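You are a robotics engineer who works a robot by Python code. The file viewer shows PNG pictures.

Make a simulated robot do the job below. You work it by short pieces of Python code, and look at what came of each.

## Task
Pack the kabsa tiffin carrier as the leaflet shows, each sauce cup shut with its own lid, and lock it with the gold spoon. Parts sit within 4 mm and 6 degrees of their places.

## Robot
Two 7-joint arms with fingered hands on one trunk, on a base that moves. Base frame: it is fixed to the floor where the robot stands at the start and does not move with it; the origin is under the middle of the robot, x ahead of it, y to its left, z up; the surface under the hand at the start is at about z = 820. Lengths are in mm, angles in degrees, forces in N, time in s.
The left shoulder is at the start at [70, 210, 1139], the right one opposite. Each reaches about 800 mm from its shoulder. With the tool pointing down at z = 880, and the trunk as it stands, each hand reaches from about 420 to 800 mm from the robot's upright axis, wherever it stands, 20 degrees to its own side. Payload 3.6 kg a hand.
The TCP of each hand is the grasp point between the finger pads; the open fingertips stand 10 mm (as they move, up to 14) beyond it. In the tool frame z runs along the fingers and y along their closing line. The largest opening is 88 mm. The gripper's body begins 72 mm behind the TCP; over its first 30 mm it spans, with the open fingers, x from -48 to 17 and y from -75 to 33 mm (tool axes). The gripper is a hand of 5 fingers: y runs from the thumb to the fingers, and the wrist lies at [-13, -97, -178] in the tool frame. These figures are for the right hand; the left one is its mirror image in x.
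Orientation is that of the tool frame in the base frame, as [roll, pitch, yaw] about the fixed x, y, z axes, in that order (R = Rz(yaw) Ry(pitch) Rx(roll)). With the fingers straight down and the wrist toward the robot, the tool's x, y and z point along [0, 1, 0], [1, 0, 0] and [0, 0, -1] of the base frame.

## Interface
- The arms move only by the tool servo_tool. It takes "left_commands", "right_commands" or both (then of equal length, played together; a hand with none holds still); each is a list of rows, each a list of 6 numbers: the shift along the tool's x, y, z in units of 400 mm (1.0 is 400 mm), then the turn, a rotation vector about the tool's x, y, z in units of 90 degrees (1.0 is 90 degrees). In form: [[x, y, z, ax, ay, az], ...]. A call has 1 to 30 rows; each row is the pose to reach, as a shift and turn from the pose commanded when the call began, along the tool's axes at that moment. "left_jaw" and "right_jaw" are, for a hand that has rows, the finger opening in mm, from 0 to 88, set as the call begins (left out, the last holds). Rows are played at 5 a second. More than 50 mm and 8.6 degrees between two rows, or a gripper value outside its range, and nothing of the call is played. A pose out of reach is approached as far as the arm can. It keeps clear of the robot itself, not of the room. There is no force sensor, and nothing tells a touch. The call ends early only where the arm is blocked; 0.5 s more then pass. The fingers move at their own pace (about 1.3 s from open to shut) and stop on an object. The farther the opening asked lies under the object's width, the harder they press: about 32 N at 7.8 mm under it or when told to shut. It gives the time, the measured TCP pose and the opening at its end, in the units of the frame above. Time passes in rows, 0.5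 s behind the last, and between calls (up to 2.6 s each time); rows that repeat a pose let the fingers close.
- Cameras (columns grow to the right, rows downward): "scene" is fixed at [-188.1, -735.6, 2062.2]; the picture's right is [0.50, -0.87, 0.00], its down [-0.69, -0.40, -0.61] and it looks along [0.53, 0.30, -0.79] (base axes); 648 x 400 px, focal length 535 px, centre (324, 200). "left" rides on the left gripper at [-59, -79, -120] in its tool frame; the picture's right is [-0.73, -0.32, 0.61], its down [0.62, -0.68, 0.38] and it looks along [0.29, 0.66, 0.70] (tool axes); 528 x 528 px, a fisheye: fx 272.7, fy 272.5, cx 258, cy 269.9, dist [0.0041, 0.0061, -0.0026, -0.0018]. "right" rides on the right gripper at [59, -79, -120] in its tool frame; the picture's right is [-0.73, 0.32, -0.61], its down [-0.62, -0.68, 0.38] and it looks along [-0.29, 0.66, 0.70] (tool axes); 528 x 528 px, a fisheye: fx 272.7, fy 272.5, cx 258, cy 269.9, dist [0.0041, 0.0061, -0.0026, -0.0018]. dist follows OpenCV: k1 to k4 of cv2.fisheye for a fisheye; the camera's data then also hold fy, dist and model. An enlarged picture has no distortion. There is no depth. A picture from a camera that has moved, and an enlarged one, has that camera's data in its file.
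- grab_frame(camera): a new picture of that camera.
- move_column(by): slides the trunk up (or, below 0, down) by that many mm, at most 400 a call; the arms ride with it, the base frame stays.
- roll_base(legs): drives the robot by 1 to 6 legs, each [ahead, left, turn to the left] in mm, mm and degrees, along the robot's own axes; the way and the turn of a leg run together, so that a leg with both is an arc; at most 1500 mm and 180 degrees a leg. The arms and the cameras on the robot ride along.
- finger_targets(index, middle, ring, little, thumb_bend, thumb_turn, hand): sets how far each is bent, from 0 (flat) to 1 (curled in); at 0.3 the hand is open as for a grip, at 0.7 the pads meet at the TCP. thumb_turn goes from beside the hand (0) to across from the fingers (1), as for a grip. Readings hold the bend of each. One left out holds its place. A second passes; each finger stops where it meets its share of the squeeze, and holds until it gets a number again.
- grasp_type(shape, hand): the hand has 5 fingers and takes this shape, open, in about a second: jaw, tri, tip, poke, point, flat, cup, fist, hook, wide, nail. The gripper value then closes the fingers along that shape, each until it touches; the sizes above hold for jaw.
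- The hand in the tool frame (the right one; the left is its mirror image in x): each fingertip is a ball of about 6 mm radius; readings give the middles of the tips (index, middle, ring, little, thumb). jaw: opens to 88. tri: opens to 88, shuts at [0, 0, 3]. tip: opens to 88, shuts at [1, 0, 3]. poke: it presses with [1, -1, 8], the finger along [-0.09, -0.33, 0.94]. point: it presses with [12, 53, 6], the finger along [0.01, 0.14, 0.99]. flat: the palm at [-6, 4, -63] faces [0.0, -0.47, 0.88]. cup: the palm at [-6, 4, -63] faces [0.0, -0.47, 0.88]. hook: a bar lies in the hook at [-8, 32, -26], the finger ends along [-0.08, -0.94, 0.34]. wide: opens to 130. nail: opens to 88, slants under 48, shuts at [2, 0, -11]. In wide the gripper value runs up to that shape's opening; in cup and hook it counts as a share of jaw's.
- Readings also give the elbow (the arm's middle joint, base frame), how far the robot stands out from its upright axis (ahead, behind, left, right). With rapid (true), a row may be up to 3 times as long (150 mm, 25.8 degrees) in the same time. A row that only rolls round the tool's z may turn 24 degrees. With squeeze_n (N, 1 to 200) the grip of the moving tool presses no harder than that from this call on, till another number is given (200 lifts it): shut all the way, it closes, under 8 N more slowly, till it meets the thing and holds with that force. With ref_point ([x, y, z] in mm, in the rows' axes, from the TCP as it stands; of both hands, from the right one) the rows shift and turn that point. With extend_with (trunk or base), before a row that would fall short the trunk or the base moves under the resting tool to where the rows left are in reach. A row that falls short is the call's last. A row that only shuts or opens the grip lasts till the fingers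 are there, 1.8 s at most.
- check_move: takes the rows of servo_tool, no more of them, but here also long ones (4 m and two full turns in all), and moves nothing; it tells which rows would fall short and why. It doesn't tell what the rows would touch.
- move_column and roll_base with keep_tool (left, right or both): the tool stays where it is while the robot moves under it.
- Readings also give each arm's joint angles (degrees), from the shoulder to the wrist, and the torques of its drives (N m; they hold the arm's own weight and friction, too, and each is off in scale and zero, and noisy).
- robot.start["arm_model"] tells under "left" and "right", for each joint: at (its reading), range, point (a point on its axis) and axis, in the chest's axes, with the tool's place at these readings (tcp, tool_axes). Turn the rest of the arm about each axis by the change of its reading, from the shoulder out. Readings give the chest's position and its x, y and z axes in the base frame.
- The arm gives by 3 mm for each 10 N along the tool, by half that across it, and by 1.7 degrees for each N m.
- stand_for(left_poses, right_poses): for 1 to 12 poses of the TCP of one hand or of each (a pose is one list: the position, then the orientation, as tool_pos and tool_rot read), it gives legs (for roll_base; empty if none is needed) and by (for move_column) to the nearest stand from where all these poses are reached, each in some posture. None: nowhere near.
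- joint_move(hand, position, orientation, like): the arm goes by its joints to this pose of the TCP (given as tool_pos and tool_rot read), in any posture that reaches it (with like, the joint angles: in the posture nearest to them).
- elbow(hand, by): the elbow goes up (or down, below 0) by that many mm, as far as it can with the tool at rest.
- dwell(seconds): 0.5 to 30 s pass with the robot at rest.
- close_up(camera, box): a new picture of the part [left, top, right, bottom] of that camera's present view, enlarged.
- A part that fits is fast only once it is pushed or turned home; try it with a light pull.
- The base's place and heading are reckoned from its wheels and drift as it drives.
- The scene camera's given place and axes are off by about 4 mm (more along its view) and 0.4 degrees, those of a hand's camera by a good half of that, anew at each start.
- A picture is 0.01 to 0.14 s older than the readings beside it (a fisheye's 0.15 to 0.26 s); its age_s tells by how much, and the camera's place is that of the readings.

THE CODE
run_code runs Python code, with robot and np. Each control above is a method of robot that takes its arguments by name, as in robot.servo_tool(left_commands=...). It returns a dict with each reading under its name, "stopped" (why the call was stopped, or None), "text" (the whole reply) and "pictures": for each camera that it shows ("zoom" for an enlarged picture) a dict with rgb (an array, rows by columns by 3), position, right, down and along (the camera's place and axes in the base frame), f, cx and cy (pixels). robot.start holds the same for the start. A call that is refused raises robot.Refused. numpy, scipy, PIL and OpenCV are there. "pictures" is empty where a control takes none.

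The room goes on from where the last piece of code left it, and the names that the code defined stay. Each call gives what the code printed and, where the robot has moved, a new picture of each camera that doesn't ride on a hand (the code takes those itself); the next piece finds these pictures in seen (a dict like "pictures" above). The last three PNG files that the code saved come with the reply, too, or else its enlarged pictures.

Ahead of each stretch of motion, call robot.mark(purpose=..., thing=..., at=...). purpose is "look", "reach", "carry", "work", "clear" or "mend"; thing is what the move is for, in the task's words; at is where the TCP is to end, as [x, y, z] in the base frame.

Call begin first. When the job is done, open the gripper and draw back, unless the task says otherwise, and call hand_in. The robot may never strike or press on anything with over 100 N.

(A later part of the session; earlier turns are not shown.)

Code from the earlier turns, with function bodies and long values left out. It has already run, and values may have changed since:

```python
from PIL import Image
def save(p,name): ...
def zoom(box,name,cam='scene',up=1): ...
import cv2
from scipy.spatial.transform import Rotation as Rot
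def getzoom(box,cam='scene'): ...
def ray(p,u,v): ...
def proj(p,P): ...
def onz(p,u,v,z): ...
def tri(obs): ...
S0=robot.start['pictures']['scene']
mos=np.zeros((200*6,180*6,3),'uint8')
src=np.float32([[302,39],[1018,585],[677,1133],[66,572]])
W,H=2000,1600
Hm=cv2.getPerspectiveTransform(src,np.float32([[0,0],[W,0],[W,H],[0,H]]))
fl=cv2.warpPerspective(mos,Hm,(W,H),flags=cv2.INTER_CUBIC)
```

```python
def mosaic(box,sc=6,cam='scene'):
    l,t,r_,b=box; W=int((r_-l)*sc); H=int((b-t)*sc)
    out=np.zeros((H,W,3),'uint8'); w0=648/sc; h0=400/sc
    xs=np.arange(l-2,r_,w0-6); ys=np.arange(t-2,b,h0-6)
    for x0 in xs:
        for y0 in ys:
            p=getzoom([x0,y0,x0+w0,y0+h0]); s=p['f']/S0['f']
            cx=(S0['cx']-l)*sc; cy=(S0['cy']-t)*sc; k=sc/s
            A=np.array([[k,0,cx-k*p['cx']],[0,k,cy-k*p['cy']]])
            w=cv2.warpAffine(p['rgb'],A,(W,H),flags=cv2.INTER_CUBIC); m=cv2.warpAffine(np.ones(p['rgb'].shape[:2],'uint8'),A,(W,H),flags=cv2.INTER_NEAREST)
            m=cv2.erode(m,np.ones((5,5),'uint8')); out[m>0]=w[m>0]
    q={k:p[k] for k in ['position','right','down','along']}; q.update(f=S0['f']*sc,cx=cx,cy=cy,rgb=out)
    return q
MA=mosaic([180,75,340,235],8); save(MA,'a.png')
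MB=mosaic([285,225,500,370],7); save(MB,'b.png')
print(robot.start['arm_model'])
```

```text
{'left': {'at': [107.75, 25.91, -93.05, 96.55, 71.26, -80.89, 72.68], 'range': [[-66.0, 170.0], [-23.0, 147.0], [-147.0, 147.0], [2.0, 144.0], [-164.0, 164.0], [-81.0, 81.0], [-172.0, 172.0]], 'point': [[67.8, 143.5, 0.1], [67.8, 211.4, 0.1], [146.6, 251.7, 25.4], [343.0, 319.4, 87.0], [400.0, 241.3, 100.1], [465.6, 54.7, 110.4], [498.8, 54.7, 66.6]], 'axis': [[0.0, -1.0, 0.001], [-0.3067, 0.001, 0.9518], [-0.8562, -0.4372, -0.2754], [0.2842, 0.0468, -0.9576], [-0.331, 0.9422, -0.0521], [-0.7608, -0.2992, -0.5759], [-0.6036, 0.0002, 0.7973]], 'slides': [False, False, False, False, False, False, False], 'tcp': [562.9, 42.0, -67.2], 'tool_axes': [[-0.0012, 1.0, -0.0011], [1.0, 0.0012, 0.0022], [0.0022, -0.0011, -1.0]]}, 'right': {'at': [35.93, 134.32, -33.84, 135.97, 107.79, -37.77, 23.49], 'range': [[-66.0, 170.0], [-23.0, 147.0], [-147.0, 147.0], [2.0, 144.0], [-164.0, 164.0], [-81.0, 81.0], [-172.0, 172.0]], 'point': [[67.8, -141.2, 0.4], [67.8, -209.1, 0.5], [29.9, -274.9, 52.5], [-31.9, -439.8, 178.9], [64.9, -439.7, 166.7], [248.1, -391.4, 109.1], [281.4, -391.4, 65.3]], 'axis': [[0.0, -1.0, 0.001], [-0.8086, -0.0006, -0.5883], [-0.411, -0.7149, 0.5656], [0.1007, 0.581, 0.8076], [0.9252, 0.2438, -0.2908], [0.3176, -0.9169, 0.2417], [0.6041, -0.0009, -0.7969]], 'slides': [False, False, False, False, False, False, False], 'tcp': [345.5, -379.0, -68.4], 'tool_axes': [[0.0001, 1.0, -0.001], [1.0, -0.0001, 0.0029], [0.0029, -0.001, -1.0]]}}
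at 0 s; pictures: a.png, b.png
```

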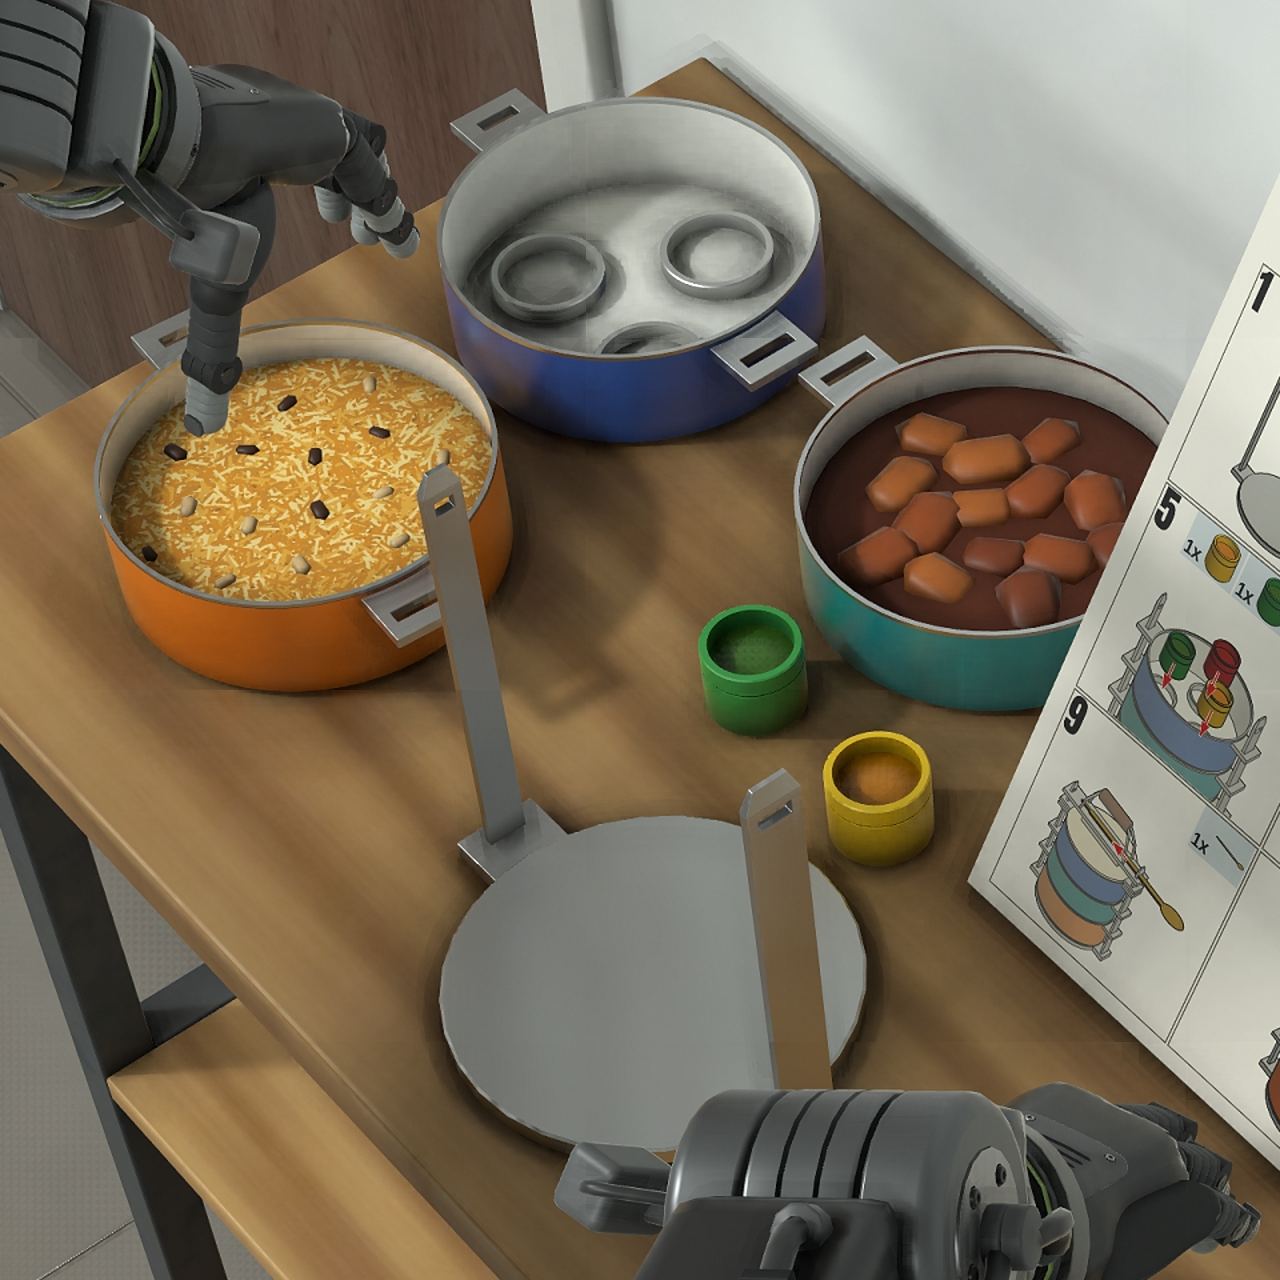

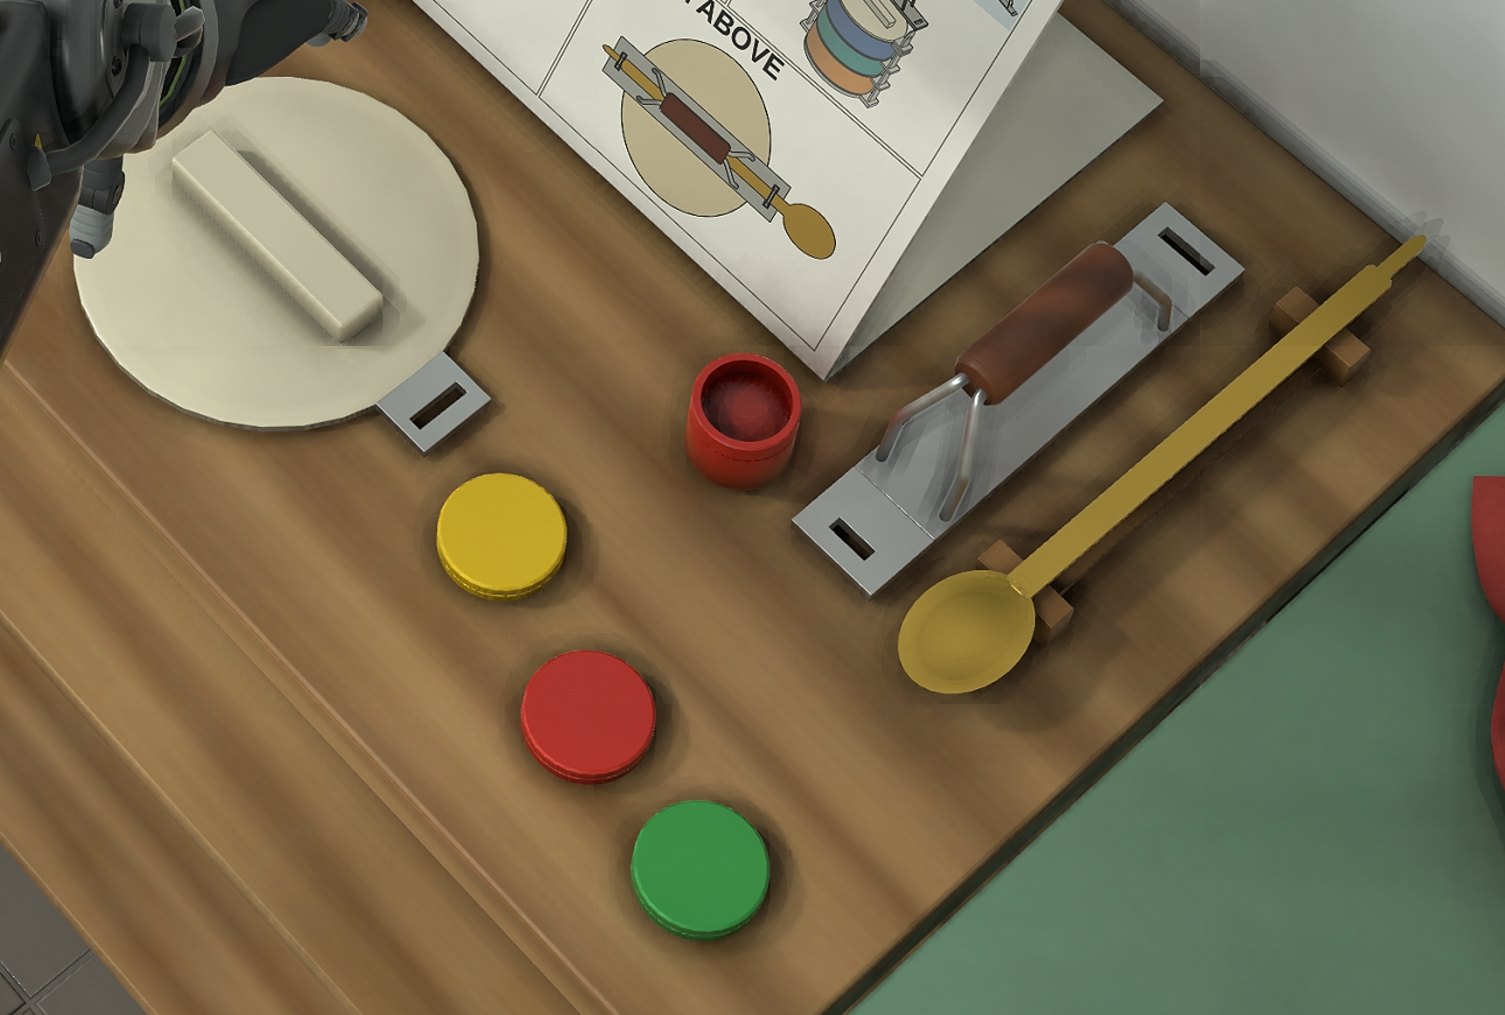

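```python
def hz(cam,box,name=None,up=2):
    p=getzoom(box,cam)
    if name: Image.fromarray(p['rgb']).resize((p['rgb'].shape[1]*up,p['rgb'].shape[0]*up),Image.BICUBIC).save(name)
    return p
L1=hz('left',[220,260,420,420],'a.png'); print({k:v for k,v in L1.items() if k!='rgb'},L1['rgb'].shape)
L2=hz('left',[280,140,460,290],'b.png')
R1=hz('right',[20,20,200,215],'c.png')
```

```text
{'position': array([ 488. ,  -20. , 1189.2]), 'right': array([-0.3241, -0.7255, -0.607 ]), 'down': array([-0.6826,  0.6237, -0.3809]), 'along': array([ 0.655 ,  0.2908, -0.6974]), 'f': 573.0, 'cx': 89.2, 'cy': 72.3, 'age_s': 0.228} (528, 528, 3)
at 0 s; pictures: a.png, b.png, c.png
```

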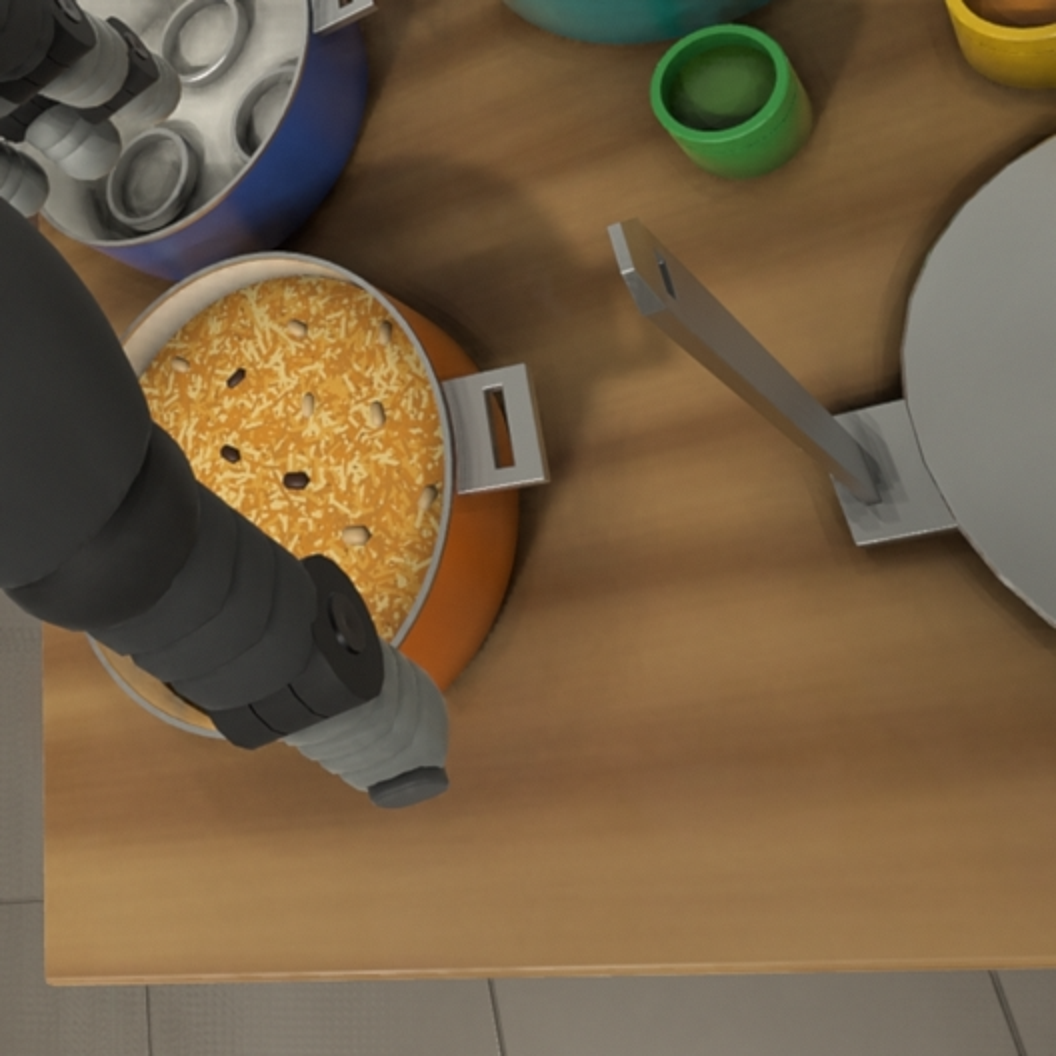

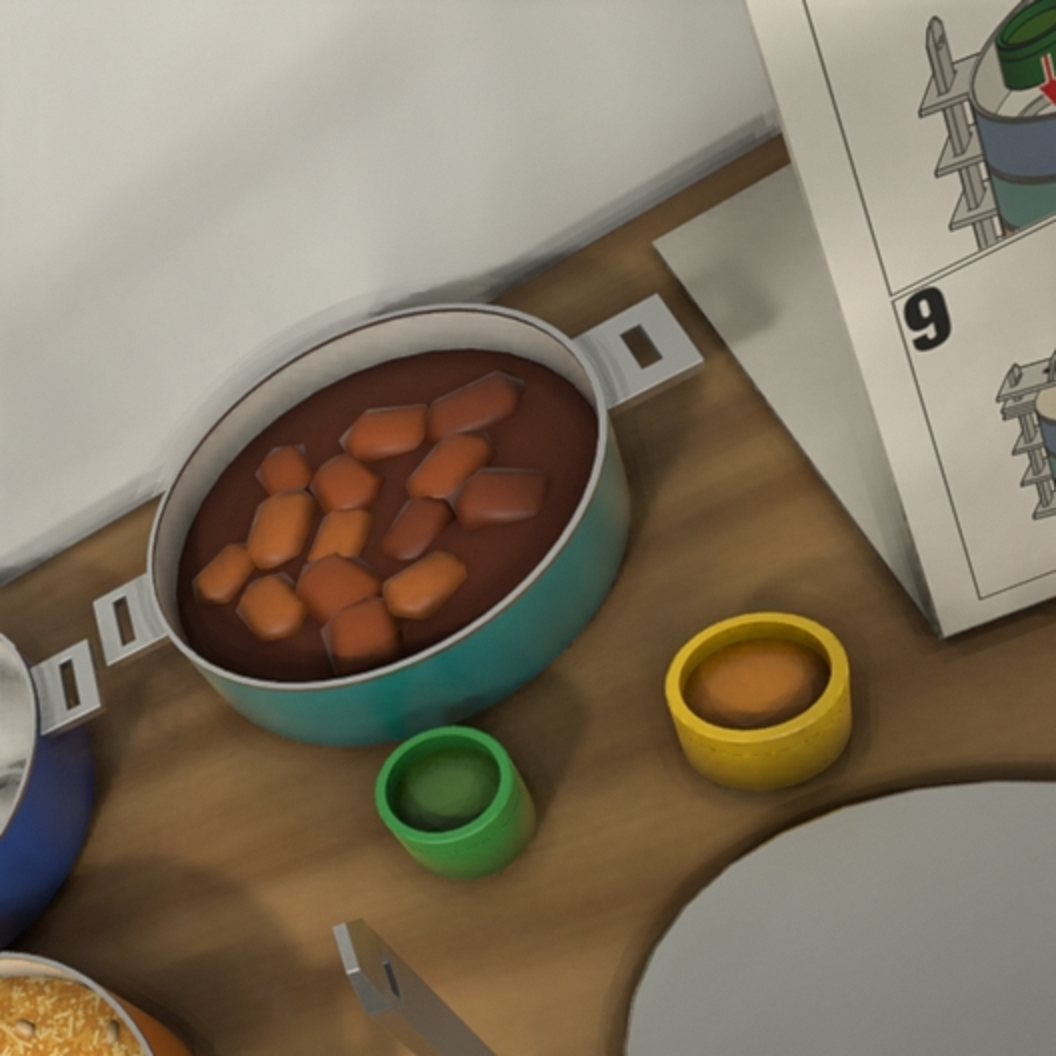

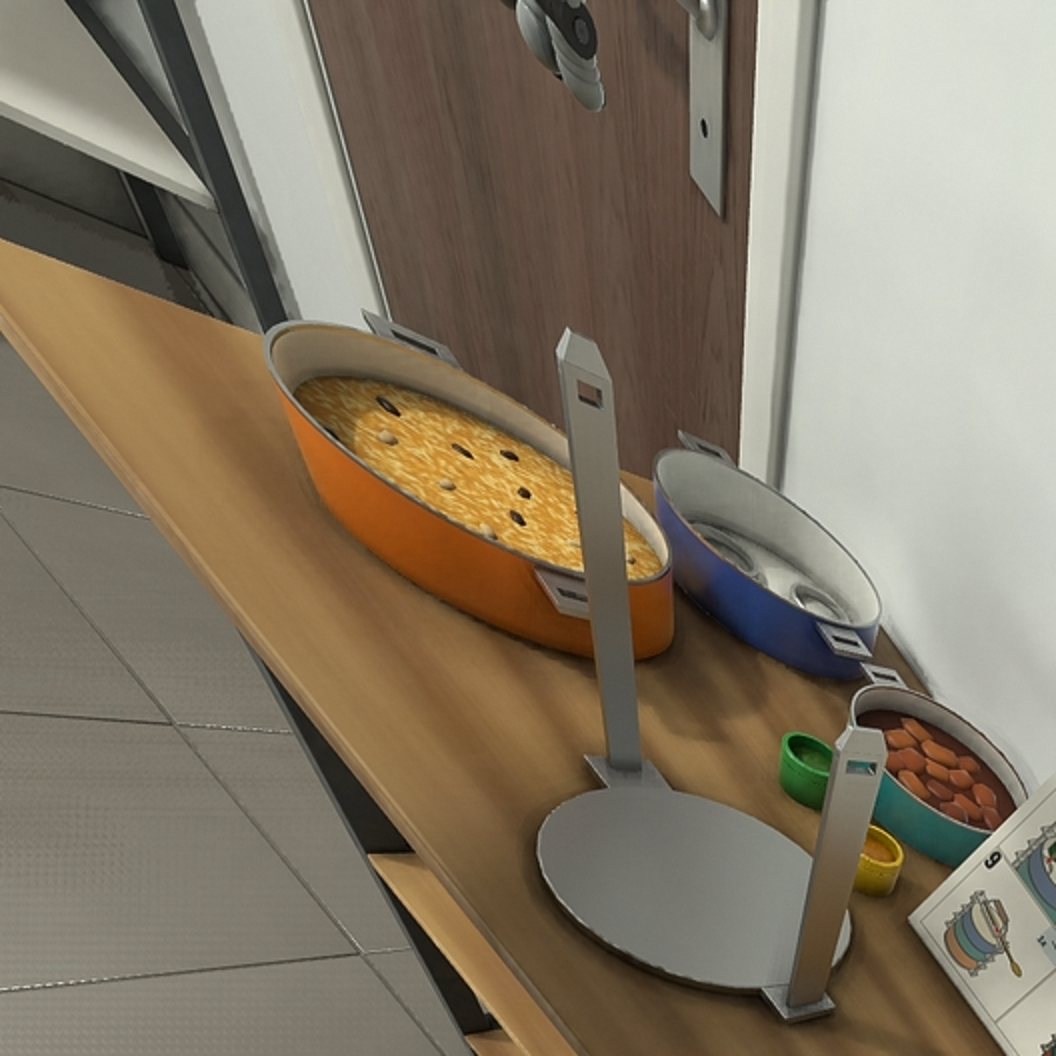

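```python
def up(p,k): 
    q=dict(p); q['f']=p['f']*k; q['cx']=p['cx']*k; q['cy']=p['cy']*k; return q
l1,l2,r1=up(L1,2),up(L2,2),up(R1,2)
np.set_printoptions(precision=1,suppress=True,linewidth=160)
print('narrow tip',tri([(MA,431,469),(l1,620,247),(r1,572,333)]))
print('wide tip',tri([(MA,767,779),(r1,864,729)]))
print('foot corner',tri([(MA,458,845),(l1,856,544),(r1,585,757)]))
print('leaf corner',tri([(MA,968,884),(l2,943,638),(r1,908,919)]))
print('orange ear corner',tri([(MA,397,640),(l1,541,481)]))
print('blue ear corners',tri([(MA,752,383),(l2,101,708)]),tri([(MA,818,346),(l2,85,641)]))
print('teal ear corners',tri([(MA,797,375),(l2,106,662)]),tri([(MA,864,334),(l2,94,603)]))
print('green top',tri([(MA,752,643),(l2,446,784)]))
print('yellow top',tri([(MA,878,771),(l2,757,675)]))
for n,(u,v,z) in dict(o_l=(97,480,875),o_r=(498,445,875),o_n=(305,604,875),o_f=(305,320,875),b_l=(438,230,875),b_r=(822,220,875),base_l=(440,990,826),base_r=(867,975,826)).items(): print(n,onz(MA,u,v,z))
for n,(u,v,z) in dict(yl=(501,531,832),rl=(588,712,832),gl=(700,863,832),rc=(746,401,852),cover=(277,250,828),h1=(851,539,825),h2=(1187,251,825),sp_tip=(1423,238,835),sp_b=(905,680,835),tab=(835,1010,820),tab2=(1505,380,820)).items(): print(n,onz(MB,u,v,z))
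```

```text
narrow tip (array([ 570.4,   -8.2, 1023. ]), [8.49, 1.44, 7.43])
wide tip (array([ 530.2, -171.1, 1006.4]), [5.06, 5.06])
foot corner (array([557.9,   2.3, 831. ]), [8.64, 2.53, 6.16])
leaf corner (array([ 642. , -170.2,  824.1]), [7.71, 3.9, 4.66])
orange ear corner (array([603. ,  52.9, 876.4]), [5.99, 5.99])
blue ear corners (array([801.6,  22.3, 851.4]), [6.03, 6.03]) (array([835.4,  11.8, 850.1]), [4.78, 4.78])
teal ear corners (array([816.6,   9.8, 851.4]), [4.35, 4.35]) (array([851. ,  -0.3, 848.8]), [5.33, 5.33])
green top (array([683.9, -52.1, 851.2]), [6.4, 6.4])
yellow top (array([ 652.9, -128.4,  852.9]), [6.05, 6.05])
o_l [619.  200.4 875. ]
o_r [711.8  77.4 875. ]
o_n [606.7  91.6 875. ]
o_f [730.6 184.5 875. ]
b_l [800.  169.5 875. ]
b_r [882.9  37.7 875. ]
base_l [509.9 -32.6 826. ]
base_r [ 593.7 -163.9  826. ]
yl [ 393.9 -494.9  832. ]
rl [ 347.3 -554.   832. ]
gl [ 317.3 -612.2  832. ]
rc [ 475.2 -551.8  852. ]
cover [ 457.7 -364.6  828. ]
h1 [ 457.9 -605.2  825. ]
h2 [ 633.2 -665.9  825. ]
sp_tip [ 676.9 -742.2  835. ]
sp_b [ 412.4 -645.5  835. ]
tab [ 298.6 -673.   820. ]
tab2 [ 643.3 -789.9  820. ]
at 0 s; pictures: none, as the robot has not moved
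```

```python
from PIL import ImageDraw
from scipy.optimize import least_squares
CAL={'scene':np.zeros(6),'left':np.zeros(6),'right':np.zeros(6)}
def orth(R):
    U,_,Vt=np.linalg.svd(R); return U@Vt
class View:
    def __init__(s,cam,pos,R0,Rv,f,cx,cy,img,t=None):
        s.cam,s.pos0,s.R0,s.Rv,s.f,s.cx,s.cy,s.img,s.t=cam,np.array(pos,float),R0,Rv,f,cx,cy,img,t
    def pose(s,cal=None):
        c=(cal or CAL)[s.cam]
        return s.pos0+s.R0@c[:3], s.R0@Rot.from_rotvec(np.radians(c[3:])).as_matrix()@s.Rv
    def proj(s,P,cal=None):
        o,R=s.pose(cal); d=(np.asarray(P,float)-o)@R
        return np.stack([s.cx+s.f*d[...,0]/d[...,2],s.cy+s.f*d[...,1]/d[...,2]],-1)
    def ray(s,u,v,cal=None):
        o,R=s.pose(cal); d=R@np.array([(u-s.cx)/s.f,(v-s.cy)/s.f,1.]); return o,d/np.linalg.norm(d)
    def onz(s,u,v,z):
        o,d=s.ray(u,v); return o+d*(z-o[2])/d[2]
    def onplane(s,u,v,P,n):
        o,d=s.ray(u,v); return o+d*((np.array(P)-o)@n)/(d@n)
def camR(p): return orth(np.array([p['right'],p['down'],p['along']],float).T)
def mkview(cam,p): return View(cam,p['position'],camR(p),np.eye(3),p['f'],p['cx']-0.5,p['cy']-0.5,p['rgb'])
def look(cam,P,half,N=600,upv=(0,0,1),p0=None):
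    "aimed view of point P, +-half mm"
    P=np.array(P,float)
    if p0 is None: p0=robot.grab_frame(camera=cam)['pictures'][cam]
    R0=camR(p0); c=CAL[cam]; o=np.array(p0['position'])+R0@c[:3]; Rc=R0@Rot.from_rotvec(np.radians(c[3:])).as_matrix()
    a=P-o; D=np.linalg.norm(a); a/=D
    r=np.cross(a,np.array(upv,float)); r/=np.linalg.norm(r); d=np.cross(a,r)
    Rv=Rc.T@np.array([r,d,a]).T; f=N/2/half*D
    cs=np.array([[sx*half,sy*half,D] for sx in(-1,0,1) for sy in(-1,0,1)])@Rv.T@R0.T+np.array(p0['position'])
    uv=proj(p0,cs); l,t=uv.min(0); rr,b=uv.max(0); Hh,Ww=p0['rgb'].shape[:2]
    box=[max(0,l),max(0,t),min(Ww,rr),min(Hh,b)]
    p=getzoom([float(x) for x in box],cam); R1=camR(p)
    K=np.array([[p['f'],0,p['cx']-0.5],[0,p['f'],p['cy']-0.5],[0,0,1]]); Kv=np.array([[f,0,N/2],[0,f,N/2],[0,0,1]])
    img=cv2.warpPerspective(p['rgb'],K@Rv@np.linalg.inv(Kv),(N,N),flags=cv2.INTER_CUBIC|cv2.WARP_INVERSE_MAP)
    return View(cam,p['position'],R1,Rv,f,N/2,N/2,img)
def triv(obs,cal=None):
    A=np.zeros((3,3)); b=np.zeros(3); L=[]
    for v,u,w in obs:
        o,d=v.ray(u,w,cal); M=np.eye(3)-np.outer(d,d); A+=M; b+=M@o; L.append((M,o))
    X=np.linalg.solve(A,b); return X,[round(float(np.linalg.norm(M@(X-o))),2) for M,o in L]
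def sheet(imgs,name,cols=3,ticks=True):
    ims=[i.img if isinstance(i,View) else i for i in imgs]
    h=max(i.shape[0] for i in ims); w=max(i.shape[1] for i in ims); cols=min(cols,len(ims)); rows=-(-len(ims)//cols)
    out=np.zeros((rows*h,cols*w,3),'uint8')
    for k,i in enumerate(ims): out[k//cols*h:k//cols*h+i.shape[0],k%cols*w:k%cols*w+i.shape[1]]=i
    Image.fromarray(out).save(name)
P0={c:robot.grab_frame(camera=c)['pictures'][c] for c in CAL}
CAL['scene'][:]=0
V={}
for n,P in dict(nt=(568,-8,1010),wt=(520,-178,1010),nf=(565,-10,828)).items():
    for c in CAL:
        try: V[n,c]=look(c,P,40,p0=P0[c])
        except Exception as e: print(n,c,e); V[n,c]=np.zeros((600,600,3),'uint8')
sheet([V[n,c] for n in('nt','wt','nf') for c in CAL],'a.png')
```

```text
at 0 s; pictures: a.png
```

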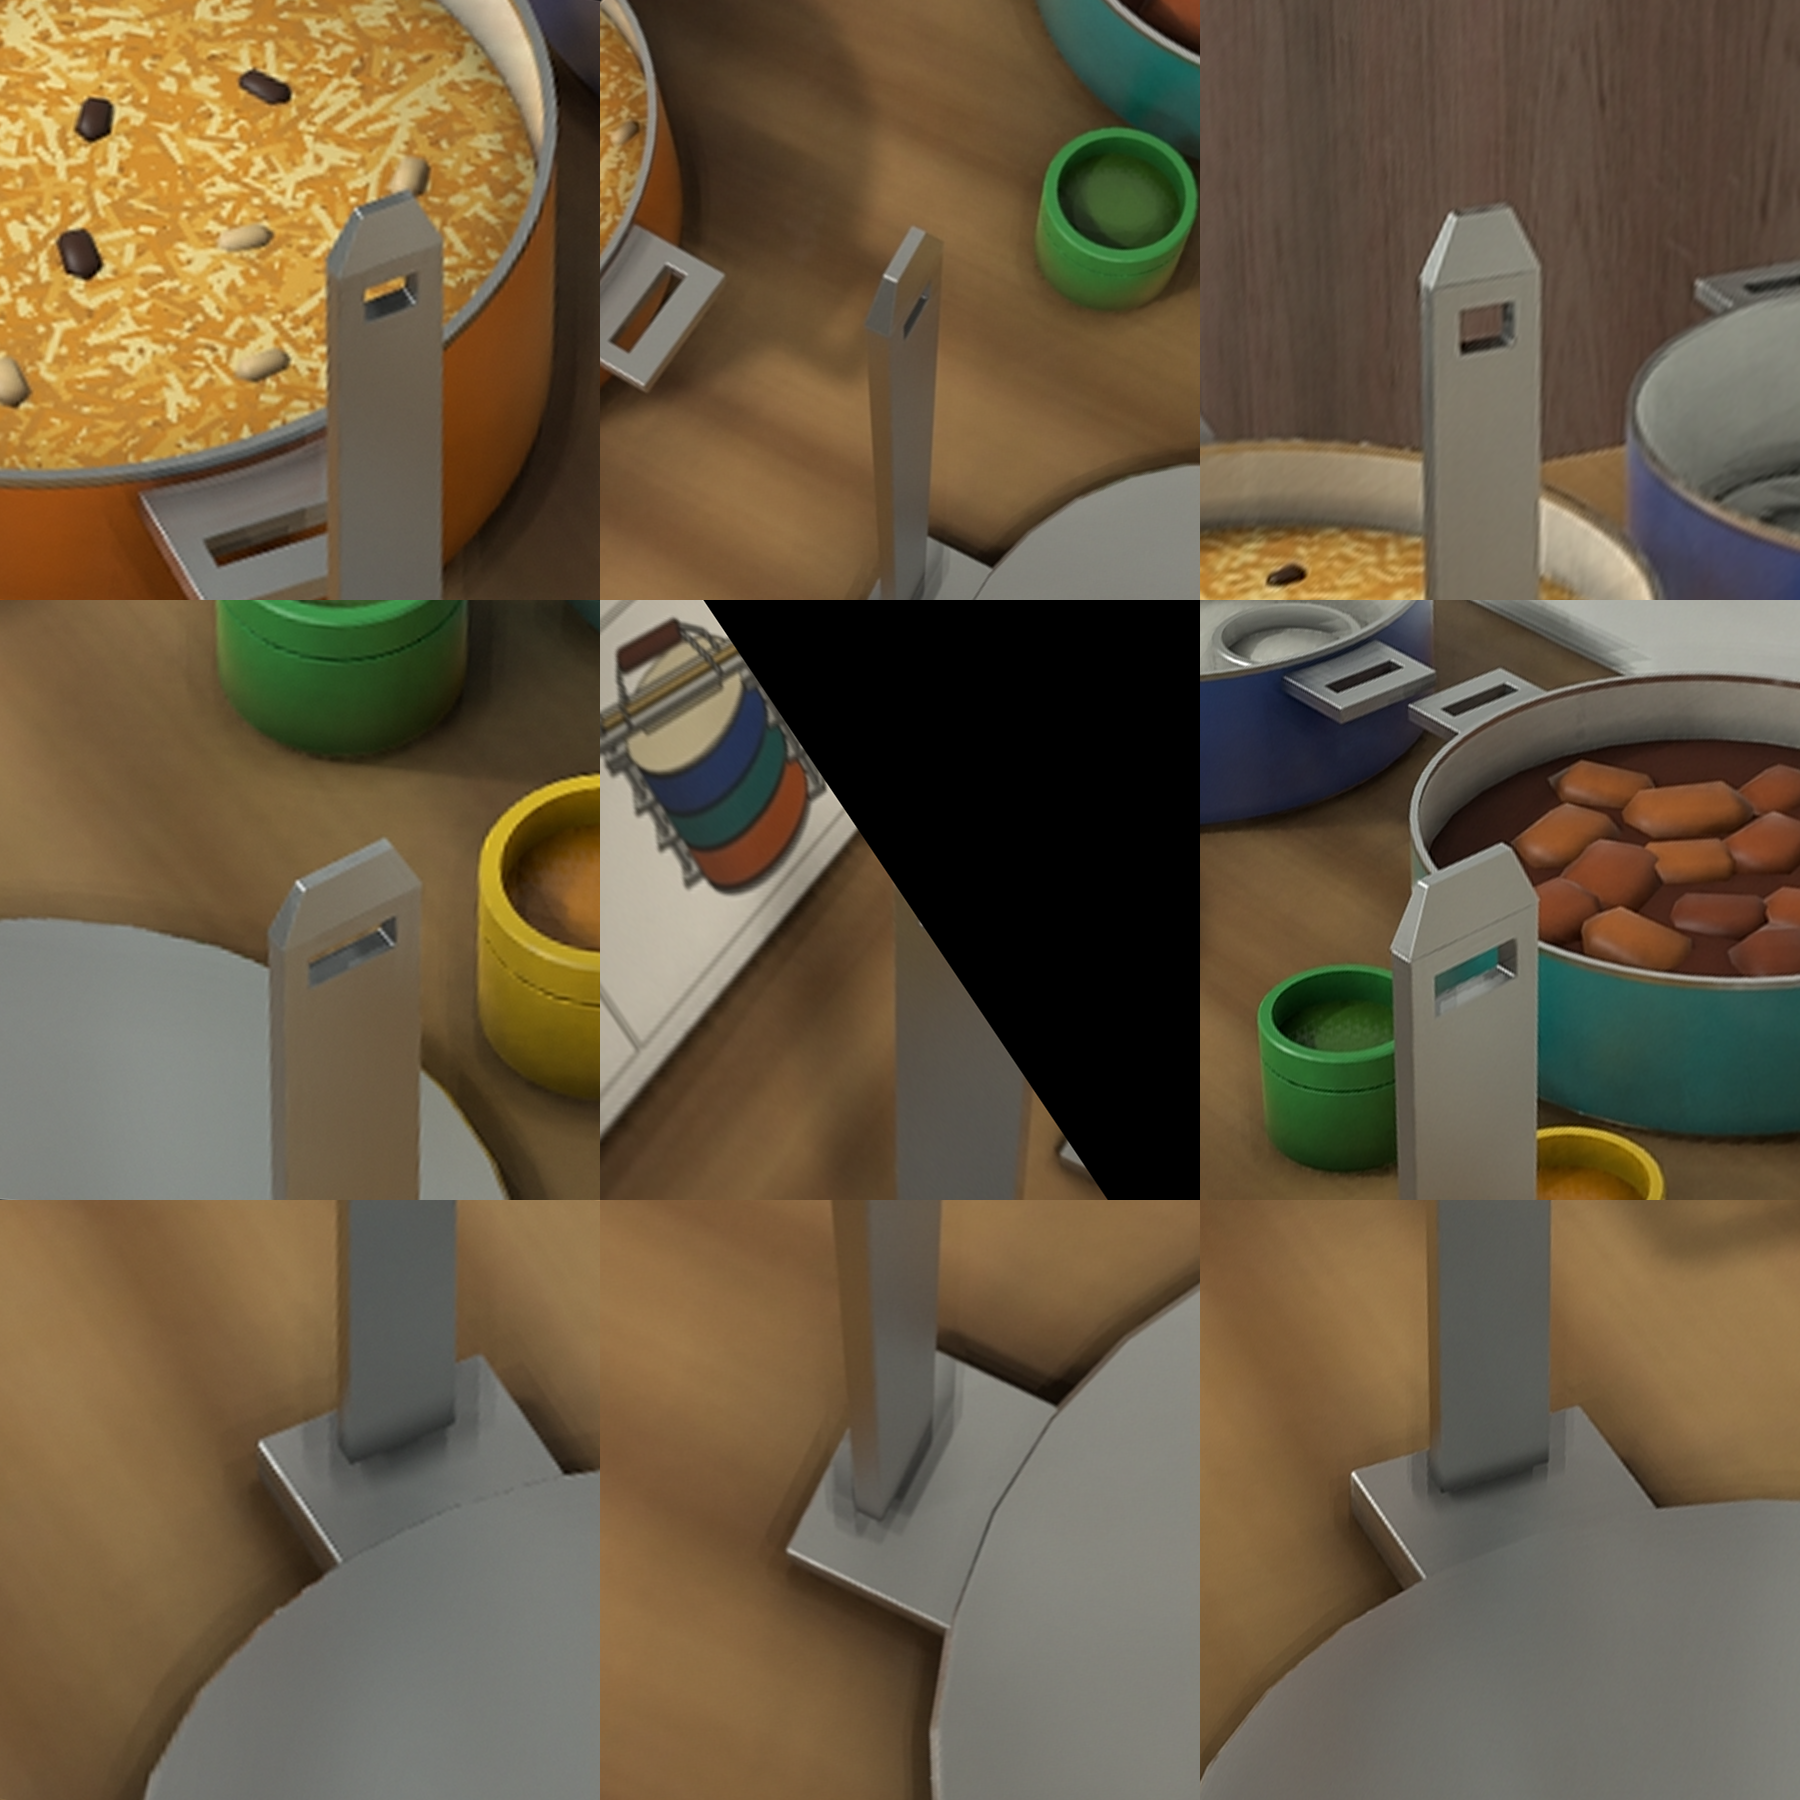

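```python
OBS={}
def clk(lst,x,y,cols=3,N=600):
    k=int(y//N)*cols+int(x//N); return (lst[k],x%N,y%N)
def add(name,lst,*pts,cols=3,N=600):
    OBS.setdefault(name,[]).extend([clk(lst,x,y,cols,N) for x,y in pts])
s1=[V[n,c] for n in('nt','wt','nf') for c in CAL]
add('nt_near',s1,(357,212),(890,279),(1453,212))
add('nt_far',s1,(413,193),(917,229),(1506,204))
add('wt_near',s1,(300,885),(1426,880))
add('wt_far',s1,(384,841),(1506,845))
add('nf_near',s1,(259,1443),(787,1550),(1352,1474))
add('nf_far',s1,(482,1356),(1578,1407))
add('npost_foot',s1,(354,1463),(881,1521),(1445,1493))
add('oear_near',s1,(645,386))
add('bear_near',s1,(1341,711)); add('bear_far',s1,(1434,671)); add('tear_near',s1,(1409,707)); add('tear_far',s1,(1503,669))
s2=[]
for n,P in dict(be=(800,12,872),lc=(642,-170,824),oe=(615,45,872)).items():
    for c in CAL: s2.append(look(c,P,45,p0=P0[c]))
sheet(s2,'a.png')
s3=[]
for n,P in dict(ce=(415,-450,828),cl=(475,-275,828),lt=(770,-215,1090)).items():
    for c in CAL:
        try: s3.append(look(c,P,60,p0=P0[c]))
        except Exception as e: s3.append(np.zeros((600,600,3),'uint8'))
sheet(s3,'b.png')
```

```text
at 0 s; pictures: a.png, b.png
```

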